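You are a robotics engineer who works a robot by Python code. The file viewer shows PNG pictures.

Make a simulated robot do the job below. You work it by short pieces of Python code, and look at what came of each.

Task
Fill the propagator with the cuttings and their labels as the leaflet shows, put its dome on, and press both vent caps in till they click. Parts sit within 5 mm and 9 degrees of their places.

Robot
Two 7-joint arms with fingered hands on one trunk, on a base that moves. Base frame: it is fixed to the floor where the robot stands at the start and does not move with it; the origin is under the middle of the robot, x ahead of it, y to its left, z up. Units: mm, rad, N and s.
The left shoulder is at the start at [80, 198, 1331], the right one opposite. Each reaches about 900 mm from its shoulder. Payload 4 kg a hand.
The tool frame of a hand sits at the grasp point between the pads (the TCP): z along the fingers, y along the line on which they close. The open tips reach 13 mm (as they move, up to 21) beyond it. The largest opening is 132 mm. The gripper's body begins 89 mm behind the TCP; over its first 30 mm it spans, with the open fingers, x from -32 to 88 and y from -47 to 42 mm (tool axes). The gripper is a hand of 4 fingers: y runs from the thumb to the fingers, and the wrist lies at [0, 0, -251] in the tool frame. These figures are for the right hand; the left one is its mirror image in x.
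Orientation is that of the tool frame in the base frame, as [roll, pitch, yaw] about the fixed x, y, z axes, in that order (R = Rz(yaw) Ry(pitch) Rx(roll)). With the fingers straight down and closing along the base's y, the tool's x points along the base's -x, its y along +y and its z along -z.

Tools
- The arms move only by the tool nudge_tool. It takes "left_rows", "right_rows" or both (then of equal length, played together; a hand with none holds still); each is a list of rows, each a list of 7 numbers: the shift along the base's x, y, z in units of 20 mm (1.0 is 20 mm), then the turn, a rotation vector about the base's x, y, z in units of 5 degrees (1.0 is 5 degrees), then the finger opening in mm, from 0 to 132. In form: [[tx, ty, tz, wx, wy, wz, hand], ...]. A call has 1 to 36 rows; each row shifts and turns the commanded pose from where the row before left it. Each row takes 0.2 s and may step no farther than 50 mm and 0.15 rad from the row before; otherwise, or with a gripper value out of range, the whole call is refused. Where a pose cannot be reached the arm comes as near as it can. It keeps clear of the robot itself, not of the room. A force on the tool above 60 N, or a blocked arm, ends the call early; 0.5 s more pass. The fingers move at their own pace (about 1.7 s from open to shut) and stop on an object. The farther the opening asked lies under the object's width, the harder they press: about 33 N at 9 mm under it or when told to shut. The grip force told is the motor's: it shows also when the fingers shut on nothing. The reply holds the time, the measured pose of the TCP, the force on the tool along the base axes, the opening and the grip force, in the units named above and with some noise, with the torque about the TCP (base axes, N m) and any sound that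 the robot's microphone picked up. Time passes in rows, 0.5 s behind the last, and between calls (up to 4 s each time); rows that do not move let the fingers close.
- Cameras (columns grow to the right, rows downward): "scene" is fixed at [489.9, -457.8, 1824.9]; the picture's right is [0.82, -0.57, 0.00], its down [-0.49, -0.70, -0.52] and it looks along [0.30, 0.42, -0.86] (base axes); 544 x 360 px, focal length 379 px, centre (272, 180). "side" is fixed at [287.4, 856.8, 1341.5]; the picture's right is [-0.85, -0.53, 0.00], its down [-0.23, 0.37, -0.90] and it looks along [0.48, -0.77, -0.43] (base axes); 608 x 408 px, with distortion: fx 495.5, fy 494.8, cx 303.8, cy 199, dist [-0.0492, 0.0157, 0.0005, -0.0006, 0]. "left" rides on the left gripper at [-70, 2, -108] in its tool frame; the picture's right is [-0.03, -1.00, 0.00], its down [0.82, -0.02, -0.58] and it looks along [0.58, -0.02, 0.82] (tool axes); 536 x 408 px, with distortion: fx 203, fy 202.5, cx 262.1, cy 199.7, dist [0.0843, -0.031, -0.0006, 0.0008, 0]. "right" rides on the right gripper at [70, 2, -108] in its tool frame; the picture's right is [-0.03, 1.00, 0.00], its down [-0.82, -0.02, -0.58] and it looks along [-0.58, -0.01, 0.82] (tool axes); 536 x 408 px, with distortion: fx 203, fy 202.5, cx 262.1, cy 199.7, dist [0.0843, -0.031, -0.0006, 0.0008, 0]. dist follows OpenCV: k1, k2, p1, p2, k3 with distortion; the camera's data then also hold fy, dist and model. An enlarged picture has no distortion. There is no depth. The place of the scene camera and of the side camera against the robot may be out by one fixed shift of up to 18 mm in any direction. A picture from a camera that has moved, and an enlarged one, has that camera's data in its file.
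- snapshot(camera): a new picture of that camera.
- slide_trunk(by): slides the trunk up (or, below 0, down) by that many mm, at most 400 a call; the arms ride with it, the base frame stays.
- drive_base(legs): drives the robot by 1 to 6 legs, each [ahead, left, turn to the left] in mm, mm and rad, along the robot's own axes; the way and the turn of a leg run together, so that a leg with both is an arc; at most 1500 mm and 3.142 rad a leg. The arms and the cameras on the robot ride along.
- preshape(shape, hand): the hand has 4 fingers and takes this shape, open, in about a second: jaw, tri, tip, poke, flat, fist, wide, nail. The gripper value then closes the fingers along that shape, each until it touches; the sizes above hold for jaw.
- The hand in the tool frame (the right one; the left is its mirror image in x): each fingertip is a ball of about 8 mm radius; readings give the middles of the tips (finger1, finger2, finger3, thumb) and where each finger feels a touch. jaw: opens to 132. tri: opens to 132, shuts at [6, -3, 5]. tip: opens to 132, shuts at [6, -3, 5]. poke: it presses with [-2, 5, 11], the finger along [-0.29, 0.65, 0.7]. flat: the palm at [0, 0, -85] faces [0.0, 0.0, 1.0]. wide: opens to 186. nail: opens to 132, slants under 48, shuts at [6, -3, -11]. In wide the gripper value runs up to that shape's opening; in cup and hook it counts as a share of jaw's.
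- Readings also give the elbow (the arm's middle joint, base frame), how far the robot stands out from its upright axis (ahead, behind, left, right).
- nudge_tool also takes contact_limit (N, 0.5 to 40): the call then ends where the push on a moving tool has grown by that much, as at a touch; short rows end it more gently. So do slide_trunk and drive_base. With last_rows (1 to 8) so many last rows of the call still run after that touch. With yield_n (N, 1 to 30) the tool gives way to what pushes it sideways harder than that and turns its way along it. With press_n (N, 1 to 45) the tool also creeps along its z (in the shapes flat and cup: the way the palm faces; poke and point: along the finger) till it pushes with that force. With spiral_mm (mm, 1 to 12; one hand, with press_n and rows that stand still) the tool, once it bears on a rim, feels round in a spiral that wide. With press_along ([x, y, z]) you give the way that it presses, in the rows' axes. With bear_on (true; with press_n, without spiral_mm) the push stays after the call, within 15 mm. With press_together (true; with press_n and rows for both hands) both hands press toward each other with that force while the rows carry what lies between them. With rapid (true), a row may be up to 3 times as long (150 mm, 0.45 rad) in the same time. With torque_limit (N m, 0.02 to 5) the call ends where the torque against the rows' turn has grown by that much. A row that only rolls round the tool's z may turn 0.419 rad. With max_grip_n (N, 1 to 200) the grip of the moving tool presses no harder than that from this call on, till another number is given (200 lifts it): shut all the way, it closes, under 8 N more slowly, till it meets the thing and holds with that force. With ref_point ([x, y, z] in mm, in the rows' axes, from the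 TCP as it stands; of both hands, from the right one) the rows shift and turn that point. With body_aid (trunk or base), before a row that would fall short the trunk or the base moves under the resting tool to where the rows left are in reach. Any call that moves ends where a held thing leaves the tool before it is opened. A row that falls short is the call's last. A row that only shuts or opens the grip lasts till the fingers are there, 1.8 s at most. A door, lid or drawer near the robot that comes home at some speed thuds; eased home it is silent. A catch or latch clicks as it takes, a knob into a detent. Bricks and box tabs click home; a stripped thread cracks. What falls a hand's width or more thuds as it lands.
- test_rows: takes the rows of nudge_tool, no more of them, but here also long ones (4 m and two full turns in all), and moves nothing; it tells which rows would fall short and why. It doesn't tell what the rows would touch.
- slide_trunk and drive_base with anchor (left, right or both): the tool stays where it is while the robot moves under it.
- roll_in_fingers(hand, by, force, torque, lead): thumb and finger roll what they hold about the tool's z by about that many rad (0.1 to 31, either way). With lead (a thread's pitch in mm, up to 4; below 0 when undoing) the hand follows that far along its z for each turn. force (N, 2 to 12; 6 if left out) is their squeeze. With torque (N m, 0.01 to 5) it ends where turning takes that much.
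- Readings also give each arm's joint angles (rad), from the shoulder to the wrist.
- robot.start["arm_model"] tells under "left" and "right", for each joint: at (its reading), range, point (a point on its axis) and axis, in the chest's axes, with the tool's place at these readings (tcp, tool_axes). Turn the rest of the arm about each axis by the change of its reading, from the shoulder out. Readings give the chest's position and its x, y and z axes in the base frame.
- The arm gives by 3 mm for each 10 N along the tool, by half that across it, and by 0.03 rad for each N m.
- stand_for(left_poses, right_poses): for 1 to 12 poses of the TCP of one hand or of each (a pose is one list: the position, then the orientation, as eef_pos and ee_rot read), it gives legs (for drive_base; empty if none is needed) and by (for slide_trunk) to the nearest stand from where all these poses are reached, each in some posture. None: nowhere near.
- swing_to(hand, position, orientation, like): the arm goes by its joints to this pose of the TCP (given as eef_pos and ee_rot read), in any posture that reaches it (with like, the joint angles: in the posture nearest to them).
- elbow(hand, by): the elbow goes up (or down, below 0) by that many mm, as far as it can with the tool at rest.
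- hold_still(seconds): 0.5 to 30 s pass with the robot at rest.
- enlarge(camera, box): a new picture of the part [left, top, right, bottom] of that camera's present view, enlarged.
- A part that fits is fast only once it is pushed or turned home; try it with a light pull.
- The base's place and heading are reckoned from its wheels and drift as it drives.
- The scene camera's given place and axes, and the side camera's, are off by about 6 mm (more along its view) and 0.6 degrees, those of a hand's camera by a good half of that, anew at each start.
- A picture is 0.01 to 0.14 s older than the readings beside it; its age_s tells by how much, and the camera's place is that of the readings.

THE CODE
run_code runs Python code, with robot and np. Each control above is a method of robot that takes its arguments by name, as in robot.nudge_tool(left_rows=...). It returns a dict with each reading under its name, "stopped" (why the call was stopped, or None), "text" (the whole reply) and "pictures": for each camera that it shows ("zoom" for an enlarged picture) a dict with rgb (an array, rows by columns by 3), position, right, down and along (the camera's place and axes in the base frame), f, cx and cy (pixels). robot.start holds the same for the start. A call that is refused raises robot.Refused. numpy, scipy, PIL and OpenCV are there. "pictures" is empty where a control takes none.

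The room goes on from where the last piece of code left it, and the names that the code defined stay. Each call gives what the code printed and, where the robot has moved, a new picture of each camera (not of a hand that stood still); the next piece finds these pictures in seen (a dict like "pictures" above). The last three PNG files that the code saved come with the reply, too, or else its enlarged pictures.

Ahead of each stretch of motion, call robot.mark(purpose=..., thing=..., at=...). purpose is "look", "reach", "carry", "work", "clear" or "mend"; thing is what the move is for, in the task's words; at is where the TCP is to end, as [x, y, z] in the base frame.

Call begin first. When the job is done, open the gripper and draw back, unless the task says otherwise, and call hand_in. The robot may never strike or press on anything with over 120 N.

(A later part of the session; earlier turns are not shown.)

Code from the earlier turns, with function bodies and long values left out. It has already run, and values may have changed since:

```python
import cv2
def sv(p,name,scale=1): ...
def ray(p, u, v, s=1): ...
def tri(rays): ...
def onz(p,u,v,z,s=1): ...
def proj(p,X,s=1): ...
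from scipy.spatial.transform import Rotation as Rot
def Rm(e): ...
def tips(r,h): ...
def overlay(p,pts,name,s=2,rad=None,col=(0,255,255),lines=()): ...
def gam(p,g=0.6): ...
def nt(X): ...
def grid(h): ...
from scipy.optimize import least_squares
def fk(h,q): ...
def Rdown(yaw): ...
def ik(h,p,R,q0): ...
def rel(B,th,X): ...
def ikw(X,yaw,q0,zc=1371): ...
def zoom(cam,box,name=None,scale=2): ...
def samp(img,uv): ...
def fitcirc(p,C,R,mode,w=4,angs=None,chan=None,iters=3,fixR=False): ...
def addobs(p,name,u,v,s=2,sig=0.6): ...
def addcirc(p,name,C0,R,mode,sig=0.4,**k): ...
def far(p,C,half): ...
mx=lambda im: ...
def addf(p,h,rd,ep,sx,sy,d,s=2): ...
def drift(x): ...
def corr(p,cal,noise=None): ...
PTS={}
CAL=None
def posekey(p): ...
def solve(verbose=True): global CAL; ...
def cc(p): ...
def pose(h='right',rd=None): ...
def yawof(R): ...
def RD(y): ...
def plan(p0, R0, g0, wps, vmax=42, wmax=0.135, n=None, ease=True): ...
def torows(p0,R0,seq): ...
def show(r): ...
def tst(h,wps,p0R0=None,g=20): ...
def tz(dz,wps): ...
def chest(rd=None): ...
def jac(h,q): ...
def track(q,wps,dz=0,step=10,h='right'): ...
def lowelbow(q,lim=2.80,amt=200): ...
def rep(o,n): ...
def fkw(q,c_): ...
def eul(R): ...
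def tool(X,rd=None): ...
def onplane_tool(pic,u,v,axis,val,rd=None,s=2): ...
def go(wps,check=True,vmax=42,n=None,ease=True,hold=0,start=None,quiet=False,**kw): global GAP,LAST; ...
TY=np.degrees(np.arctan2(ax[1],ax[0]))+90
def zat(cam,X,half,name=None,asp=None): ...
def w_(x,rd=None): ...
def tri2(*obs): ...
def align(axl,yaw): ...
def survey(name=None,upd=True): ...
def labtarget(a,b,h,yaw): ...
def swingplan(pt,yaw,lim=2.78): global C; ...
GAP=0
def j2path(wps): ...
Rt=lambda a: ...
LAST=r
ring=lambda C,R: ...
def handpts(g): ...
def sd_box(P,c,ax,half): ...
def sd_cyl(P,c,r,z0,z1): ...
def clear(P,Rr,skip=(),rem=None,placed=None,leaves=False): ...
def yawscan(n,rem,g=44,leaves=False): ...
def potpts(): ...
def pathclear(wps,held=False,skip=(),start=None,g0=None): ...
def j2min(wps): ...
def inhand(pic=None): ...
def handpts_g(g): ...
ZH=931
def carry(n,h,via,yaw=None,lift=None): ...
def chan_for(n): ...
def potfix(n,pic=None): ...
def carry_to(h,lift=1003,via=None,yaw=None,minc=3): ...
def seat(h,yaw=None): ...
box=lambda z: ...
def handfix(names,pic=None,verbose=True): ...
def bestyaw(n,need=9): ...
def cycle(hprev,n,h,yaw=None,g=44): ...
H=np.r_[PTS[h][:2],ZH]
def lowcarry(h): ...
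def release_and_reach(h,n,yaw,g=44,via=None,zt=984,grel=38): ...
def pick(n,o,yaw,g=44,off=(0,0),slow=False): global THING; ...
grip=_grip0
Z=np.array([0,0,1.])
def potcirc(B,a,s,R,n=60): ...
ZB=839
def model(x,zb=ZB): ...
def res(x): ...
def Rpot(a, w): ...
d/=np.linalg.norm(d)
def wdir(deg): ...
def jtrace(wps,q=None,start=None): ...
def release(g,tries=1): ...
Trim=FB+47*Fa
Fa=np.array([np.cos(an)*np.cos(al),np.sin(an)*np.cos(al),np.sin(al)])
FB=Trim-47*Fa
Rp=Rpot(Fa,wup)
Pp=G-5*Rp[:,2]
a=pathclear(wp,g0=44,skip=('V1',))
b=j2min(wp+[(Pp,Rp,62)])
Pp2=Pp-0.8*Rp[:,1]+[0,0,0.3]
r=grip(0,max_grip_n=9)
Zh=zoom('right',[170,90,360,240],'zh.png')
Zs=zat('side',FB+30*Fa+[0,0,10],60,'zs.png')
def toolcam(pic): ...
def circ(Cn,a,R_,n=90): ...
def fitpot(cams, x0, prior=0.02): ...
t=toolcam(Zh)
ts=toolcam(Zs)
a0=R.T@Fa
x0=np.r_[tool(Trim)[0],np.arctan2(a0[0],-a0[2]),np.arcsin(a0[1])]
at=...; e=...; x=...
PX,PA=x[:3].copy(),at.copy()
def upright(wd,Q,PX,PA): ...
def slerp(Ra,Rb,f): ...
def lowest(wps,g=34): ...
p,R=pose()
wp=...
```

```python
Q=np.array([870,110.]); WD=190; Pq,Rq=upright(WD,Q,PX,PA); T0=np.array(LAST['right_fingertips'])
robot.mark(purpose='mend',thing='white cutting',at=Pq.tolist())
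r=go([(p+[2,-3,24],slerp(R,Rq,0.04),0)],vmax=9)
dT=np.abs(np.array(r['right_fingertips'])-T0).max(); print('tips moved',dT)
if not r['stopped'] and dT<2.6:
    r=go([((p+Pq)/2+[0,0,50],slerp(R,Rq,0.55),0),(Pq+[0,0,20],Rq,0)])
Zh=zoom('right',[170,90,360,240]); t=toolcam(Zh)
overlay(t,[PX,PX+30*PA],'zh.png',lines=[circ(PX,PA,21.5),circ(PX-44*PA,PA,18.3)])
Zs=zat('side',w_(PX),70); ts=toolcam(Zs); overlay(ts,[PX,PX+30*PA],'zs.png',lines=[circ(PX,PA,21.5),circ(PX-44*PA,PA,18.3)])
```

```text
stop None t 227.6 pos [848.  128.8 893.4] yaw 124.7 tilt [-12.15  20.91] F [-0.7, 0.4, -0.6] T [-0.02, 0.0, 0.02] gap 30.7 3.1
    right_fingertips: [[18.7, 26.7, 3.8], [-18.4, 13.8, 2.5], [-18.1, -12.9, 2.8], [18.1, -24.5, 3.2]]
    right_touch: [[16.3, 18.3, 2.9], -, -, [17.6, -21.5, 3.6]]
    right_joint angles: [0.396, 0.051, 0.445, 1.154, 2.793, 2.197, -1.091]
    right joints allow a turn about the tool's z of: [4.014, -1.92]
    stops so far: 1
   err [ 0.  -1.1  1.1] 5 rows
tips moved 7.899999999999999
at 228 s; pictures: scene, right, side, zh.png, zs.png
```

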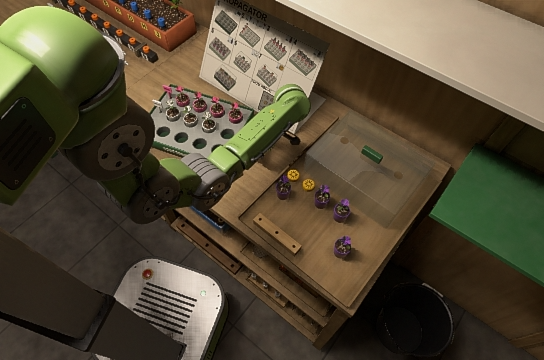

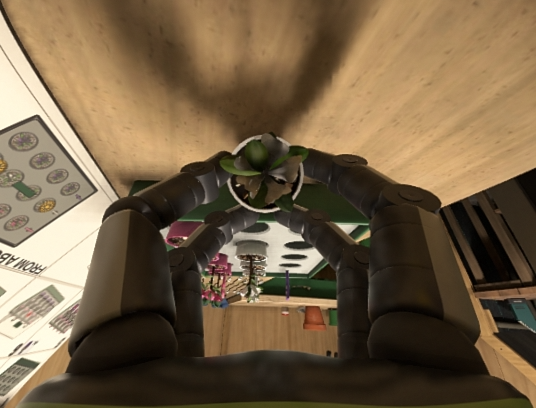

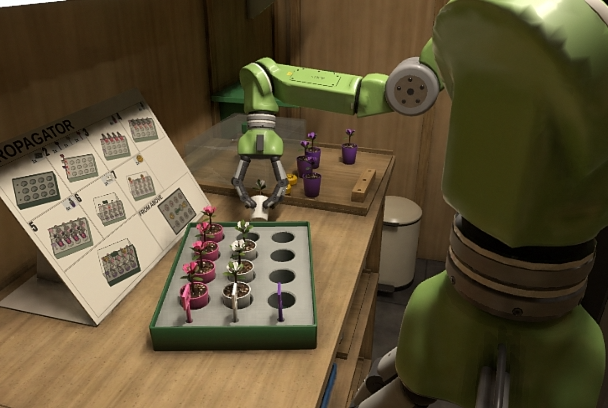

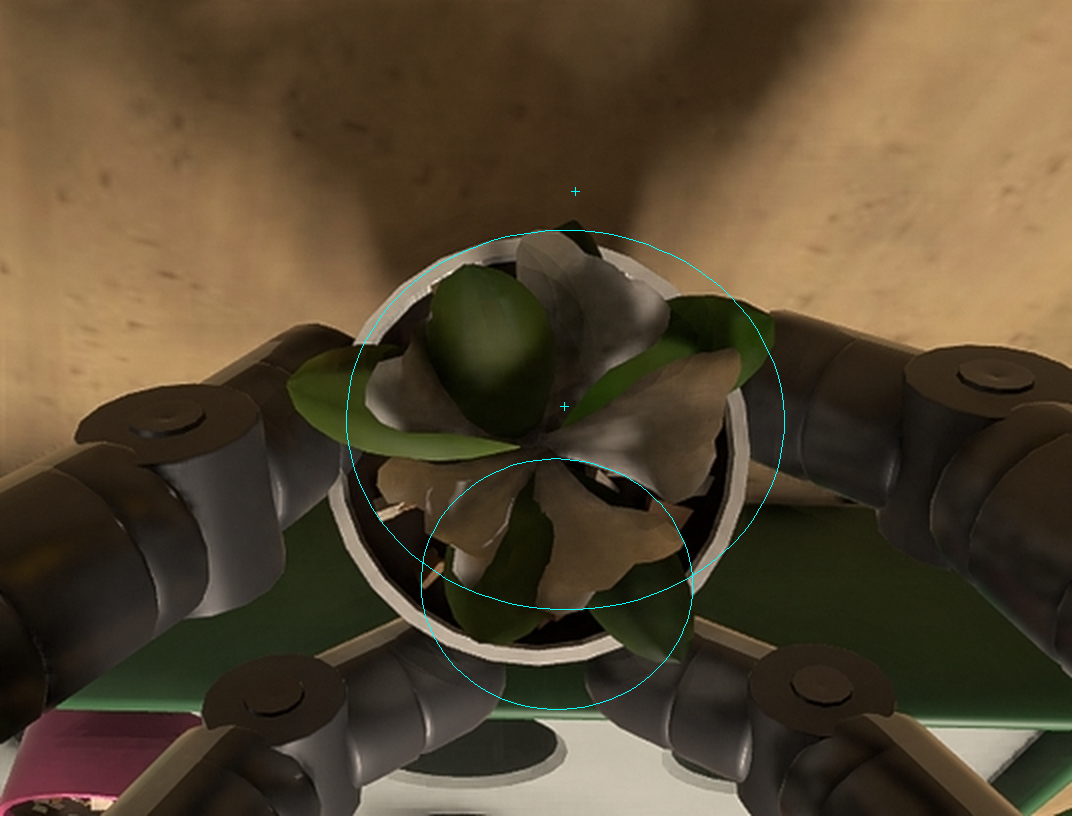

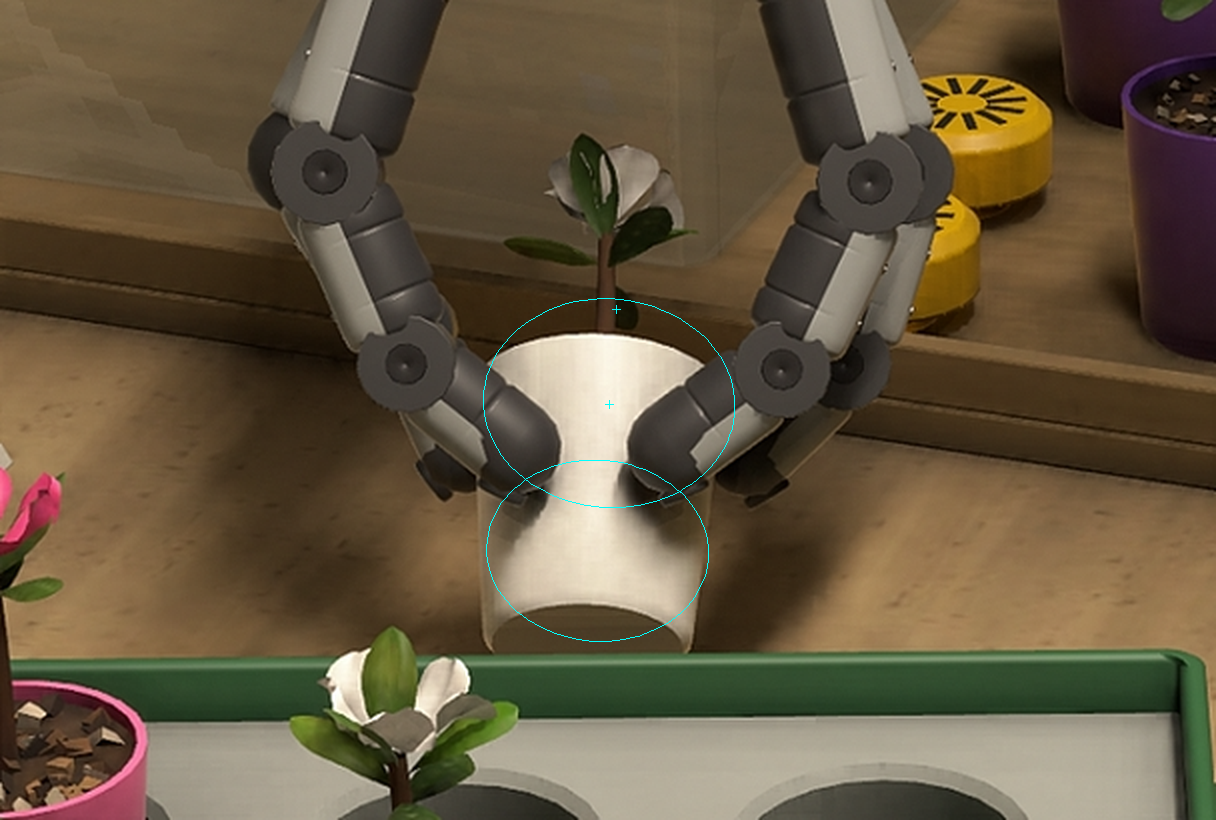

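```python
x0=np.r_[17,0,-3,np.radians(30),0]
x,at,e=fitpot([(t,[(330,500),(352,345),(420,270),(510,238),(660,285),(748,440),(738,530),(690,603),(540,664),(440,640),(365,575)],[]),(ts,[(603,334),(530,343),(490,362),(700,358),(660,341)],[(482,620),(478,520),(712,510),(699,630)])],x0)
print(x,np.degrees(x[3:]),e); p,R=pose(); print('axis world',R@at,'lowest',(p+circ(x[:3]-47*at,at,17.5)@R.T)[:,2].min())
r=robot.hold_still(seconds=0.5); LAST=r; show(r)
Zh=zoom('right',[170,90,360,240]); t=toolcam(Zh)
overlay(t,[x[:3],x[:3]+30*at],'zh.png',lines=[circ(x[:3],at,21.5),circ(x[:3]-44*at,at,18.3)])
Zs=zat('side',w_(PX),70); ts=toolcam(Zs); overlay(ts,[x[:3],x[:3]+30*at],'zs.png',lines=[circ(x[:3],at,21.5),circ(x[:3]-47*at,at,17.5)])
```

```text
[15.74 -1.57 -2.51  0.6  -0.04] [34.12 -2.57] 7.677796285337568
axis world [ 0.51 -0.69  0.52] lowest 849.8777178266489
stop None t 228.1 pos [848.2 128.9 893.9] yaw 124.6 tilt [-12.33  20.78] F [0.3, 0.3, 0.0] T [-0.01, -0.02, 0.02] gap 30.5 4.1
    right_mean force: [0.06, 0.24, -0.19]
    right_fingertips: [[18.7, 26.7, 3.8], [-18.1, 11.7, 2.9], [-18.2, -11.9, 3.2], [18.1, -24.5, 3.2]]
    right_touch: [[16.9, 19.1, 3.3], -, -, [17.9, -21.1, 4.1]]
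    right_joint angles: [0.396, 0.052, 0.447, 1.154, 2.789, 2.201, -1.087]
    stops so far: 1
at 228 s; pictures: scene, side, zh.png, zs.png
```

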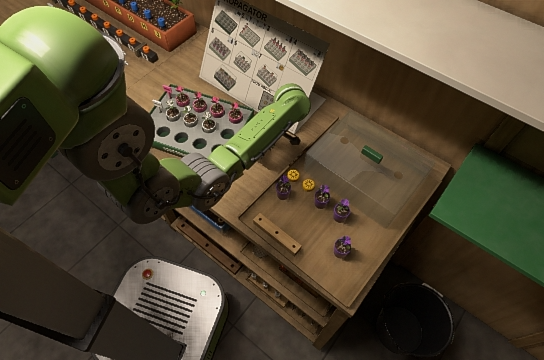

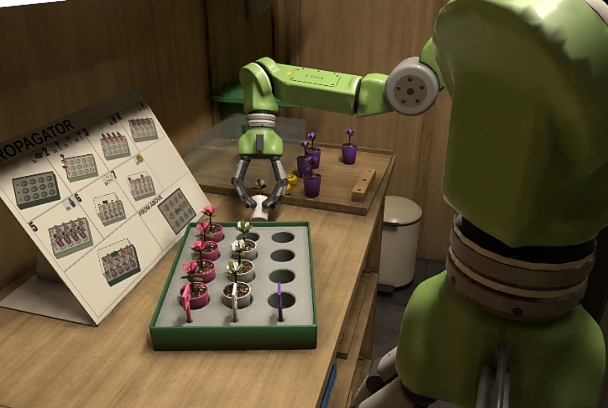

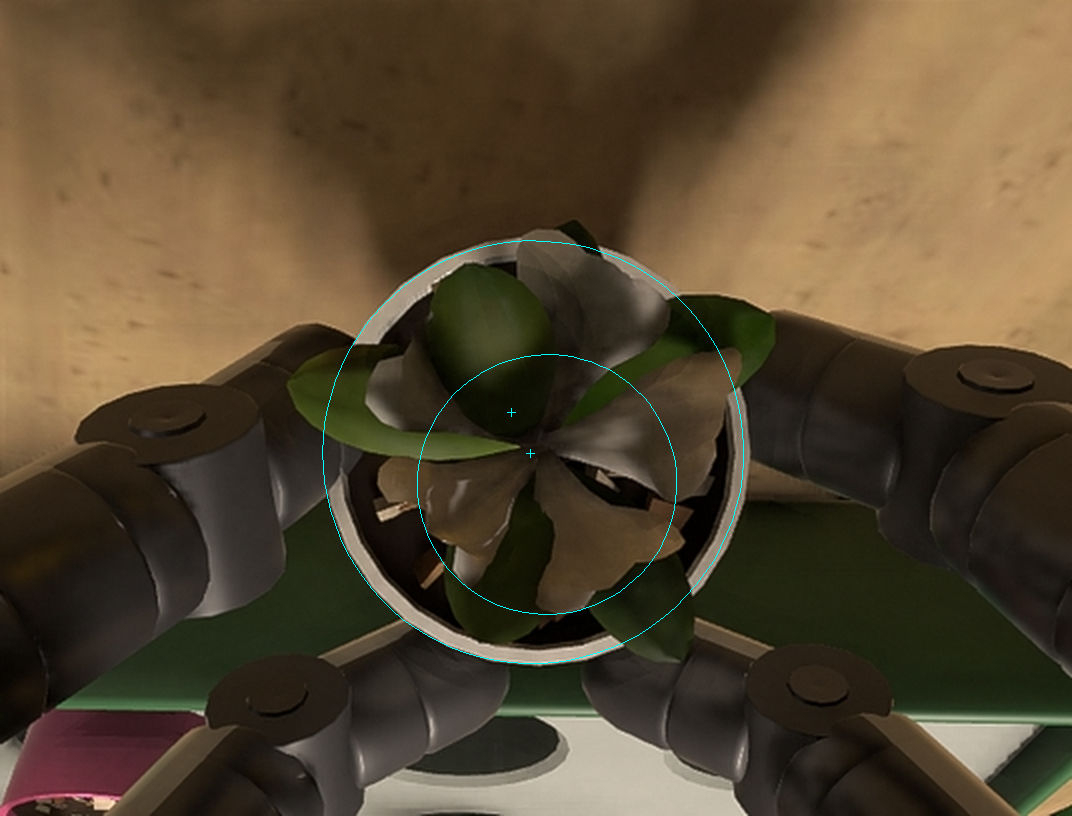

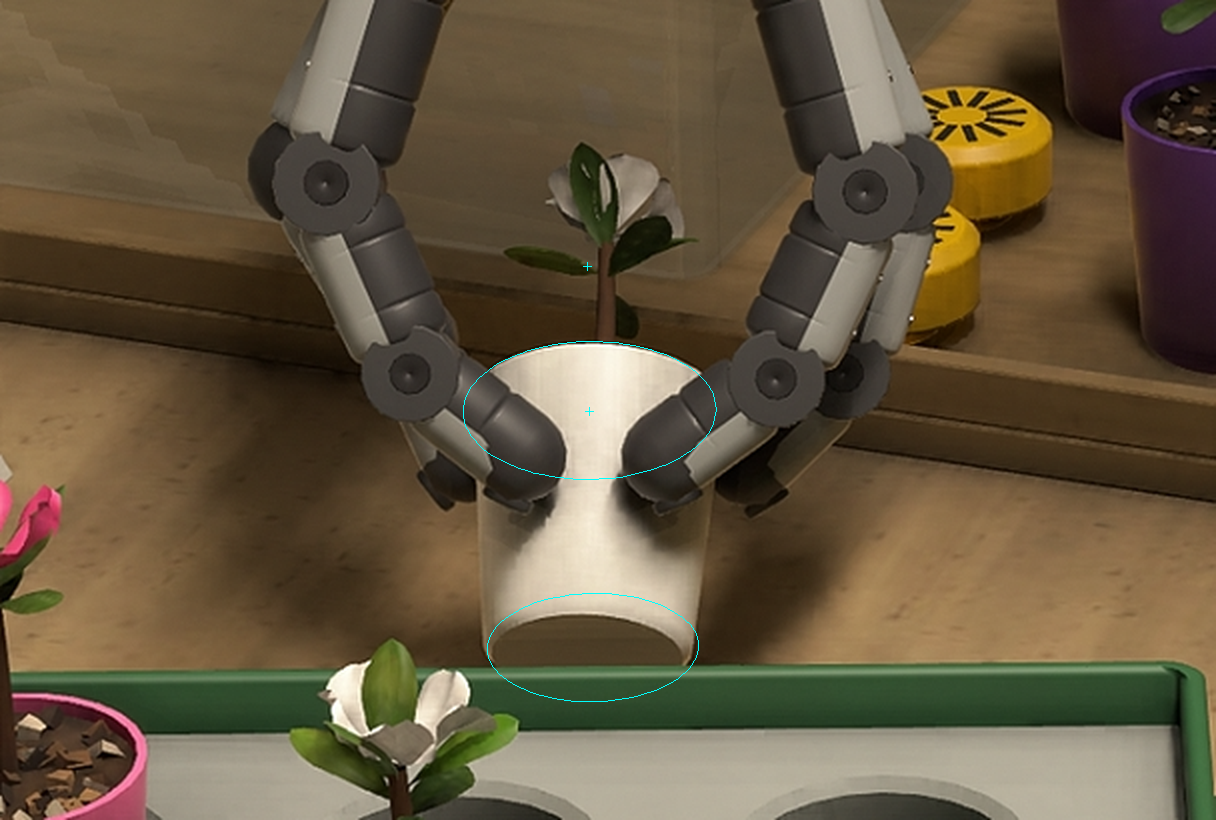

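```python
PX=np.array([15.6,0.0,-2.6]); PA=np.array([np.sin(np.radians(29)),0.0,-np.cos(np.radians(29))])
p,R=pose(); Q=np.array([850,124.]); WD=TY
Pq,Rq=upright(WD,Q,PX,PA)
wp=[((p+Pq)/2+[0,0,11],slerp(R,Rq,0.45),0),(Pq+[0,0,9],Rq,0)]
print(Pq,lowest(wp),j2path(wp))
lo_,cl_=lowest(wp); assert lo_.min()>4 and cl_[0]>8
robot.mark(purpose='mend',thing='white cutting',at=Pq.tolist())
r=go(wp)
Zh=zoom('right',[170,90,360,240]); t=toolcam(Zh)
overlay(t,[PX,PX+30*PA],'zh.png',lines=[circ(PX,PA,21.5),circ(PX-44*PA,PA,18.3)])
Zs=zat('side',w_(PX),70); ts=toolcam(Zs); overlay(ts,[PX,PX+30*PA],'zs.png',lines=[circ(PX,PA,21.5),circ(PX-47*PA,PA,17.5)])
Zc=zat('scene',w_(PX),70); tc=toolcam(Zc); overlay(tc,[PX,PX+30*PA],'zc.png',lines=[circ(PX,PA,21.5),circ(PX-47*PA,PA,17.5)])
```

```text
[843.09 134.28 876.16] (array([ 9.,  9.,  9.,  9., 10., 10., 10., 10., 10.,  9.]), (np.float64(22.95507528072022), 'rim-1')) ([([848.0, 129.0, 895.0], 0.36, 0.03, 2.2, -1.05), ([847.0, 130.0, 896.0], 0.3, -0.0, 2.18, -0.99), ([846.0, 131.0, 896.0], 0.23, -0.03, 2.16, -0.92), ([846.0, 132.0, 896.0], 0.15, -0.05, 2.15, -0.85), ([845.0, 132.0, 895.0], 0.07, -0.05, 2.14, -0.78), ([844.0, 133.0, 893.0], -0.01, -0.05, 2.13, -0.71), ([844.0, 134.0, 890.0], -0.09, -0.02, 2.12, -0.64), ([843.0, 134.0, 887.0], -0.14, 0.0, 2.11, -0.58), ([843.0, 134.0, 885.0], -0.17, 0.02, 2.11, -0.56)], 'every row is in reach')
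stop None t 230.2 pos [841.8 135.4 884.7] yaw 124.3 tilt [ 15.77 -23.1 ] F [0.2, -0.1, -0.9] T [-0.01, 0.02, -0.05] gap 29.9 4.0
    right_fingertips: [[17.6, 25.4, 4.0], [-17.8, 11.0, 2.6], [-18.2, -11.9, 3.2], [18.1, -24.5, 3.2]]
    right_touch: [[17.0, 19.0, 3.6], -, -, [19.0, -21.0, 4.1]]
    right_joint angles: [-0.171, 0.01, 0.456, 1.143, 1.918, 2.107, -0.555]
    right joints allow a turn about the tool's z of: [3.491, -2.618]
    stops so far: 1
   err [-1.29  1.12 -0.46] 9 rows
at 230 s; pictures: scene, right, side, zh.png, zs.png, zc.png
```

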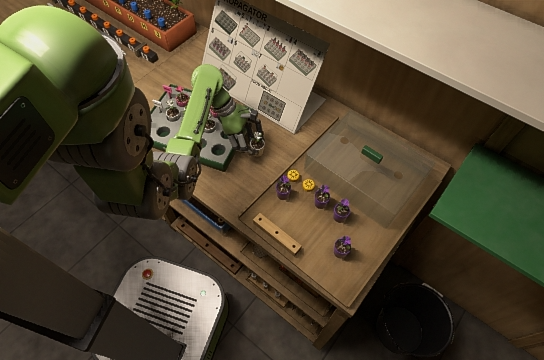

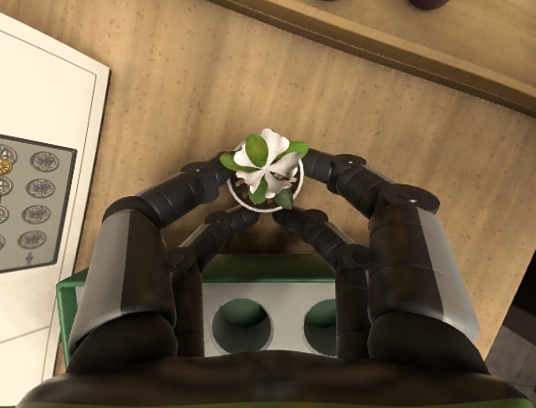

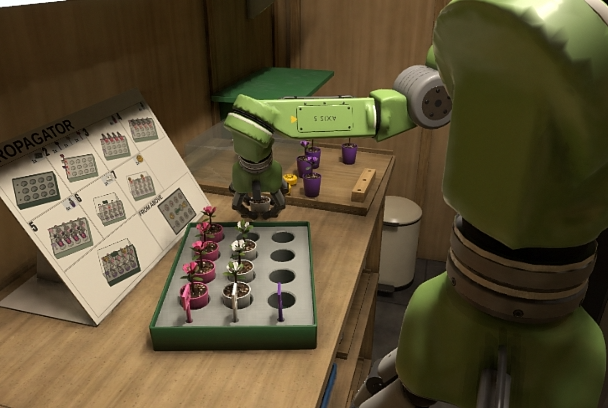

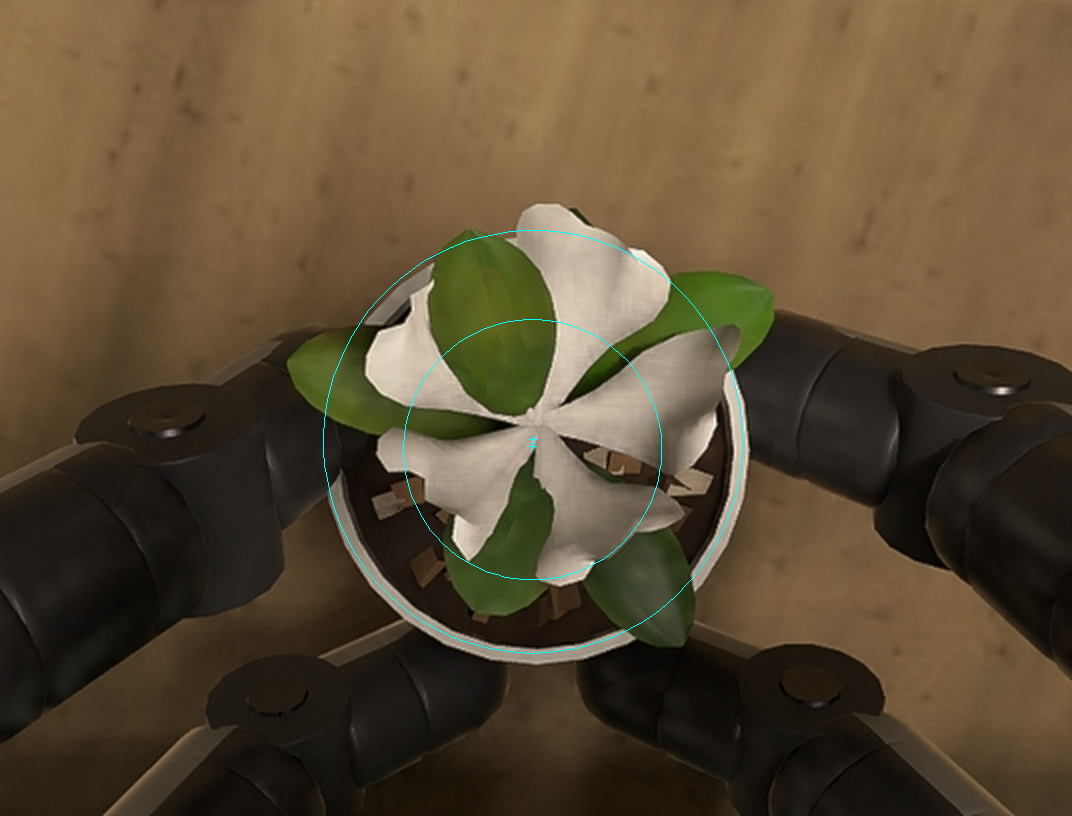

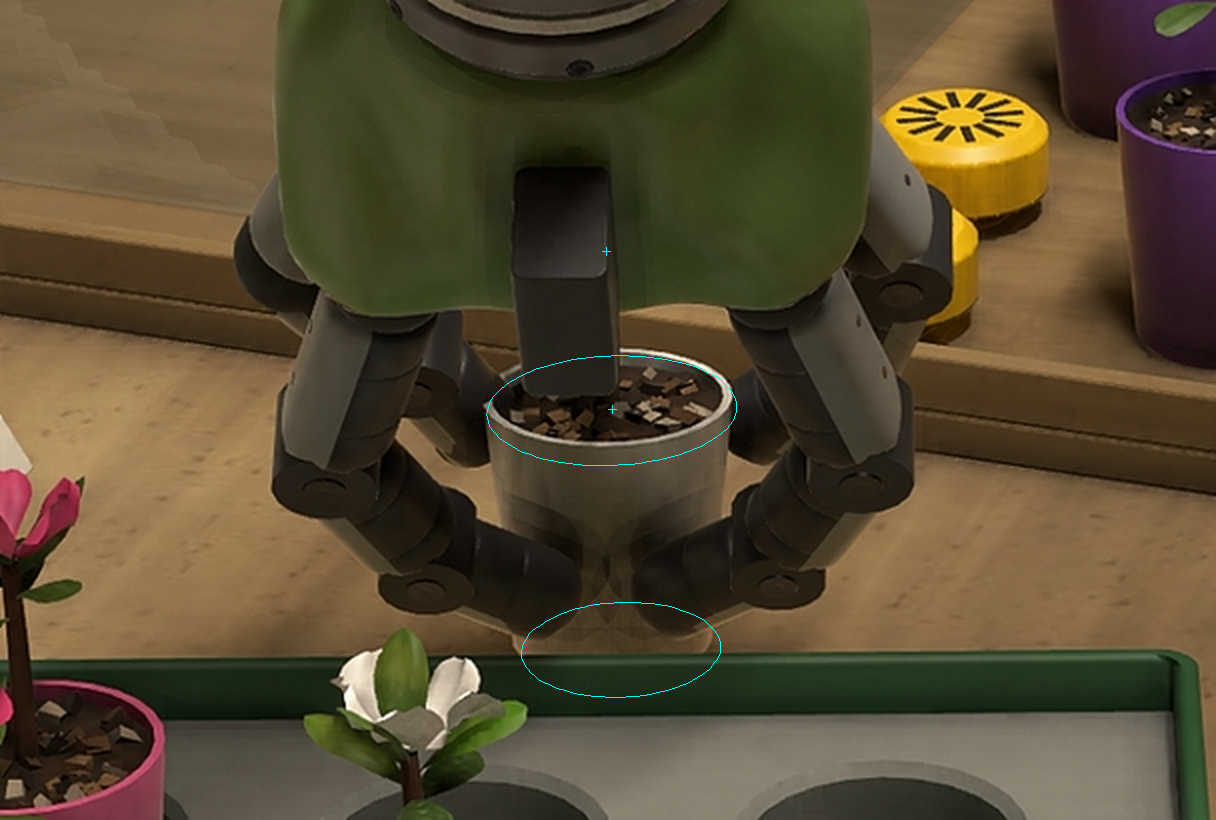

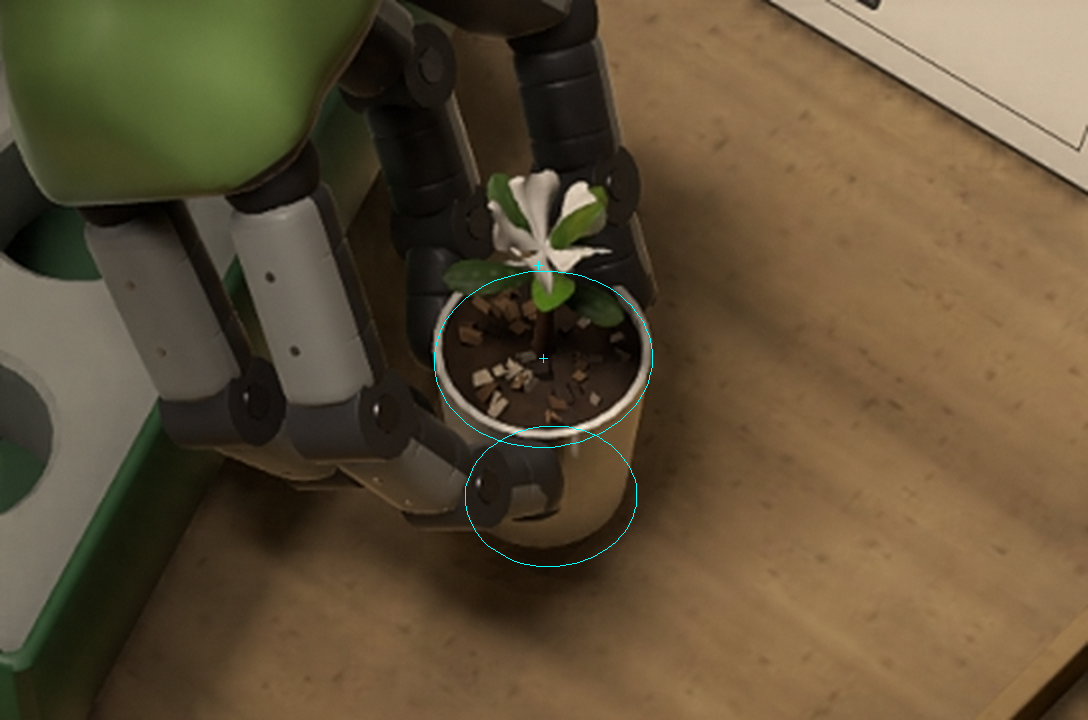

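```python
p,R=pose()
r=go([(p-[0,0,14],Rq,0)],vmax=4,ease=False,contact_limit=1.5)
Cw=w_(PX+[-1,0,-1]); print('rim centre',Cw)
r=release(52)
Zc=zat('scene',Cw,70,'zc.png'); o=fitcirc(cc(Zc),[Cw[0],Cw[1],886],20.7,'ridge',chan=mx,w=4); print(o)
Zh=zoom('right',[170,90,360,240],'zh.png'); o2=fitcirc(corr(Zh,CAL),[Cw[0],Cw[1],886],20.7,'ridge',chan=mx,w=4); print(o2)
```

```text
stop stopped in row 4 (right hand): the force on the tool changed by as much as was asked; the commanded pose now lies on the row's line, as far along as the tool got t 231.7 pos [842.4 136.  876.7] yaw 123.9 tilt [ 15.52 -23.15] F [-0.3, -0.1, -0.8] T [-0.02, 0.01, -0.01] gap 29.8 4.0
    right_fingertips: [[18.1, 25.1, 3.9], [-17.8, 11.0, 2.6], [-18.2, -11.9, 3.2], [18.1, -24.5, 3.2]]
    right_touch: [[16.8, 18.8, 3.3], -, -, [17.1, -21.1, 2.5]]
    right_joint angles: [-0.169, 0.03, 0.429, 1.124, 1.939, 2.079, -0.52]
    right joints allow a turn about the tool's z of: [3.491, -2.618]
    stops so far: 1
    stopped in row 4 (right hand): the force on the tool changed by as much as was asked; the commanded pose now lies on the row's line, as far along as the tool got
   err [0.6 0.6 6. ] 4 rows
rim centre [848.54 126.87 886.95]
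stop None t 233.1 pos [840.8 134.6 877. ] yaw 123.9 tilt [ 15.52 -23.15] F [-0.8, 0.1, 0.1] T [0.01, 0.03, -0.01] gap 53.0 0.1
    right_mean force: [-0.07, 0.07, 0.12]
    right_fingertips: [[17.8, 34.2, 4.3], [-18.1, 33.4, 5.2], [-17.7, -33.9, 4.6], [18.0, -33.2, 4.3]]
    right_joint angles: [-0.169, 0.024, 0.433, 1.127, 1.936, 2.082, -0.524]
    right joints allow a turn about the tool's z of: [3.491, -2.618]
    stops so far: 1
(array([848.7 , 128.69, 886.  ]), np.float64(20.6754121754397), 1.0, 61)
(array([848.94, 129.11, 886.  ]), np.float64(20.88673342750415), 0.9811320754716981, 53)
at 233 s; pictures: scene, right, side, zc.png, zh.png
```

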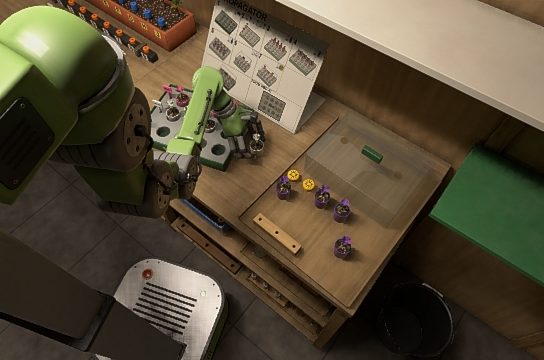

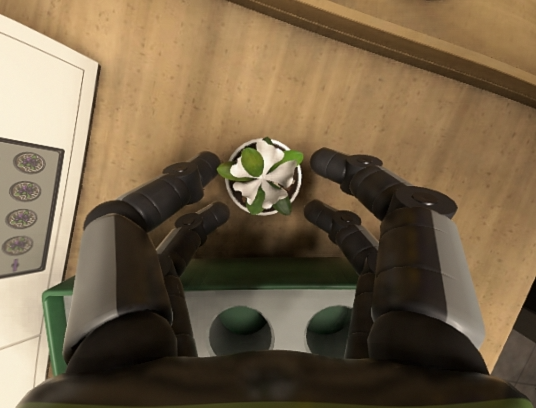

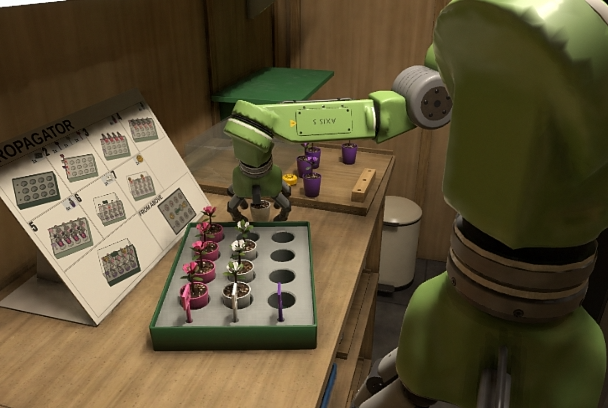

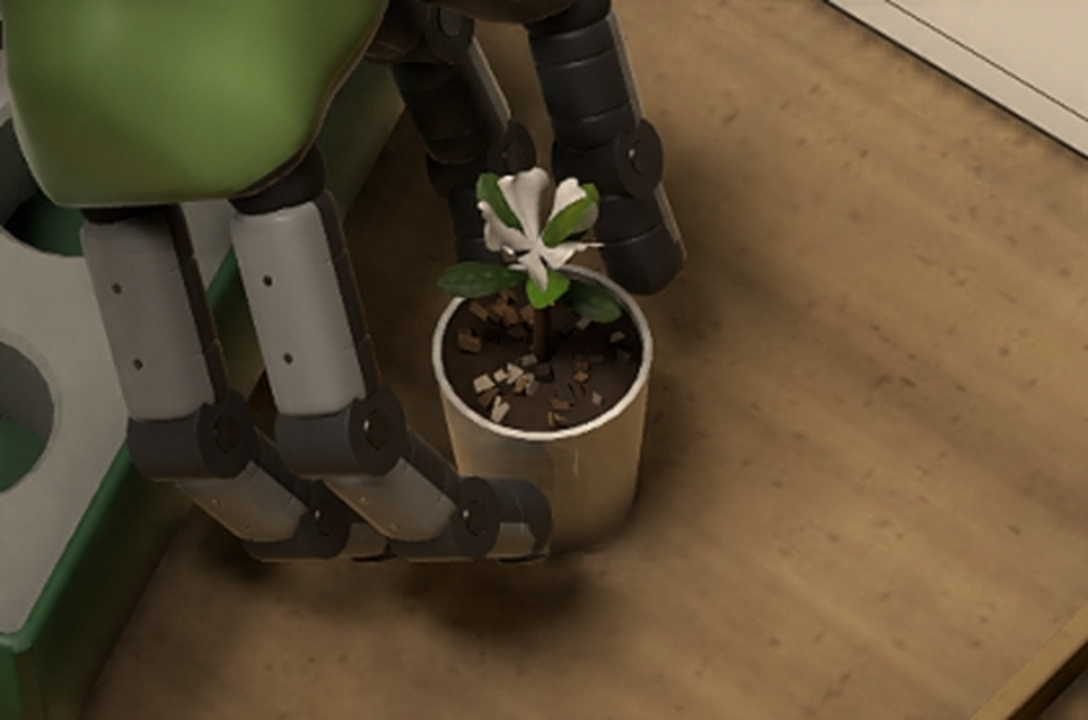

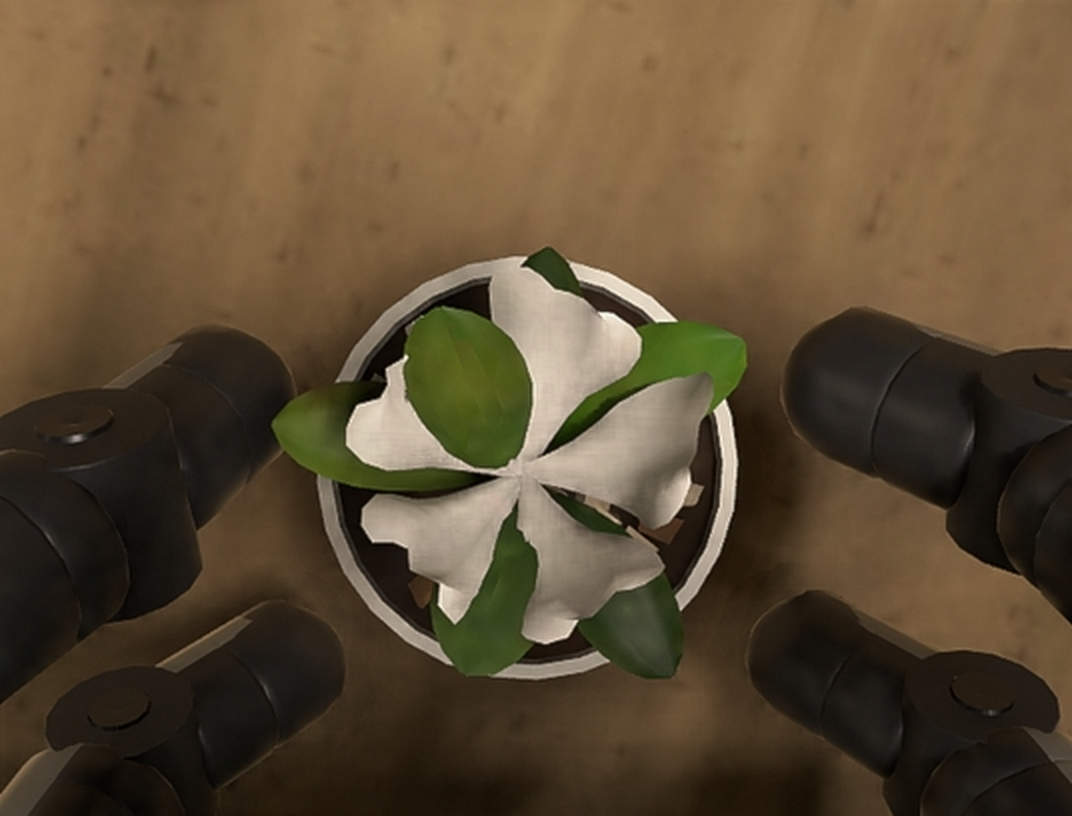

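```python
c=np.array([848.8,128.9,886.5]); THING='white cutting'
robot.mark(purpose='mend',thing=THING,at=c.tolist())
r=go([(c,TY,48)]); assert not r['stopped'] and 'right_touch' not in r['text']
r=grip(0,max_grip_n=10)
assert 19<r['right_finger_gap']<31 and r['text'].split('right_touch:')[1].split('\n')[0].count('[')==5
p,R=pose(); H=np.r_[PTS['m4'][:2],ZH]; d=H-p; d[2]=0; d/=np.linalg.norm(d)
wp=[([p[0],p[1],915],TY,0),([*(p+d*22)[:2],943],TY,0),([*(H-d*30)[:2],945],TY,0),(H,TY,0)]
a=pathclear(wp,held=True); b=j2min(wp); print(a,b); assert a[0][0]>3 and 'every' in b[2]
robot.mark(purpose='mend',thing=THING,at=[*PTS['m4'][:2],891])
r=go(wp); assert not r['stopped']
inhand(); seat('m4')
Zs=zat('side',np.r_[PTS['m4'][:2],895],70,'zs.png')
```

```text
stop None t 234.6 pos [850.6 130.  884.8] yaw 123.9 tilt [0.3  0.13] F [-0.2, 0.0, 0.0] T [0.02, 0.0, 0.0] gap 47.9 0.1
    right_fingertips: [[17.5, 31.3, 5.1], [-18.1, 31.9, 5.0], [-18.1, -31.8, 5.2], [17.6, -32.2, 6.4]]
    right_joint angles: [0.148, -0.023, 0.494, 1.241, 2.421, 2.11, -0.824]
    right joints allow a turn about the tool's z of: [3.84, -2.269]
    stops so far: 1
   err [ 1.8  1.1 -1.7] 6 rows
stop None t 236.1 pos [850.5 130.1 884.9] yaw 123.7 tilt [0.3  0.13] F [0.1, 0.1, 0.8] T [0.03, -0.03, -0.01] gap 25.9 7.3
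    right_mean force: [0.02, -0.05, 0.25]
    right_fingertips: [[18.0, 23.0, 4.9], [-17.4, 20.7, 5.2], [-18.6, -18.2, 4.5], [17.4, -20.7, 5.1]]
    right_touch: [[13.8, 18.6, 5.5], [-13.7, 15.5, 6.1], [-14.0, -13.1, 5.0], -]
    right_joint angles: [0.148, -0.023, 0.494, 1.241, 2.419, 2.11, -0.822]
    right joints allow a turn about the tool's z of: [3.84, -2.269]
    stops so far: 1
Traceback (most recent call last):
  File "code100", line 6, in <module>
    assert 19<r['right_finger_gap']<31 and r['text'].split('right_touch:')[1].split('\n')[0].count('[')==5
           ^^^^^^^^^^^^^^^^^^^^^^^^^^^^^^^^^^^^^^^^^^^^^^^^^^^^^^^^^^^^^^^^^^^^^^^^^^^^^^^^^^^^^^^^^^^^^^^
AssertionError
at 236 s; pictures: scene, right, side
```

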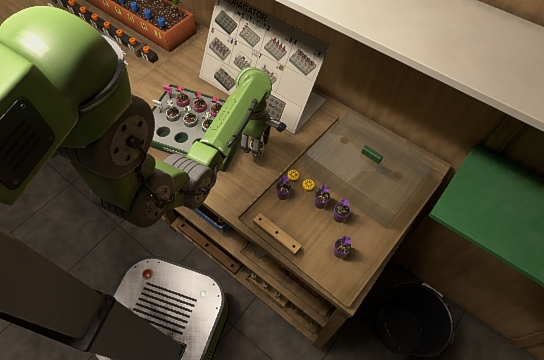

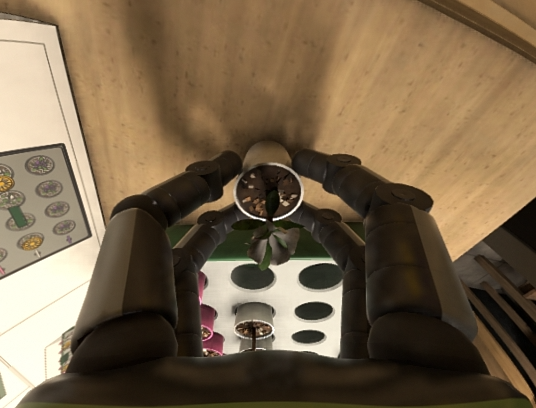

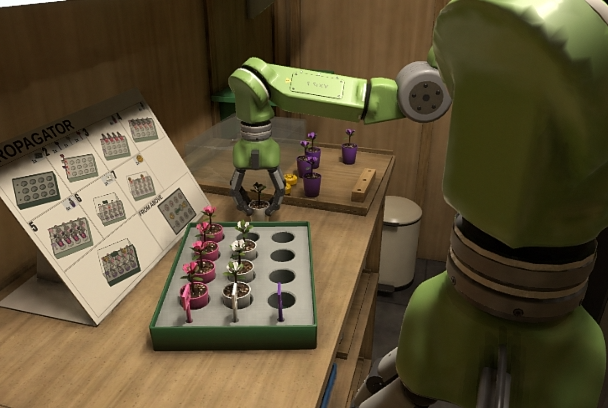

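```python
r=robot.hold_still(seconds=0.5); LAST=r; show(r)
Zh=zoom('right',[200,130,330,270],'zh.png'); inhand(Zh)
Zc=zat('scene',c,60,'zc.png'); Zs=zat('side',c,60,'zs.png')
```

```text
stop None t 236.6 pos [850.4 130.  884.5] yaw 123.7 tilt [0.3  0.13] F [-0.2, 0.6, -0.2] T [0.01, 0.01, 0.01] gap 24.6 7.0
    right_mean force: [0.11, -0.1, -0.22]
    right_fingertips: [[17.6, 19.8, 4.5], [-18.9, 18.4, 4.9], [-18.6, -18.2, 4.5], [20.0, -20.0, 4.8]]
    right_touch: [[15.1, 15.3, 4.3], [-13.6, 14.0, 3.8], [-14.5, -13.5, 3.9], [14.2, -15.9, 4.0]]
    right_joint angles: [0.148, -0.023, 0.494, 1.241, 2.419, 2.11, -0.822]
    stops so far: 1
inhand [-1.93  0.15  1.  ] R 21.54 inl 1.00 scaled [ 0.91  0.11 -3.17]
at 237 s; pictures: scene, side, zh.png, zc.png, zs.png
```

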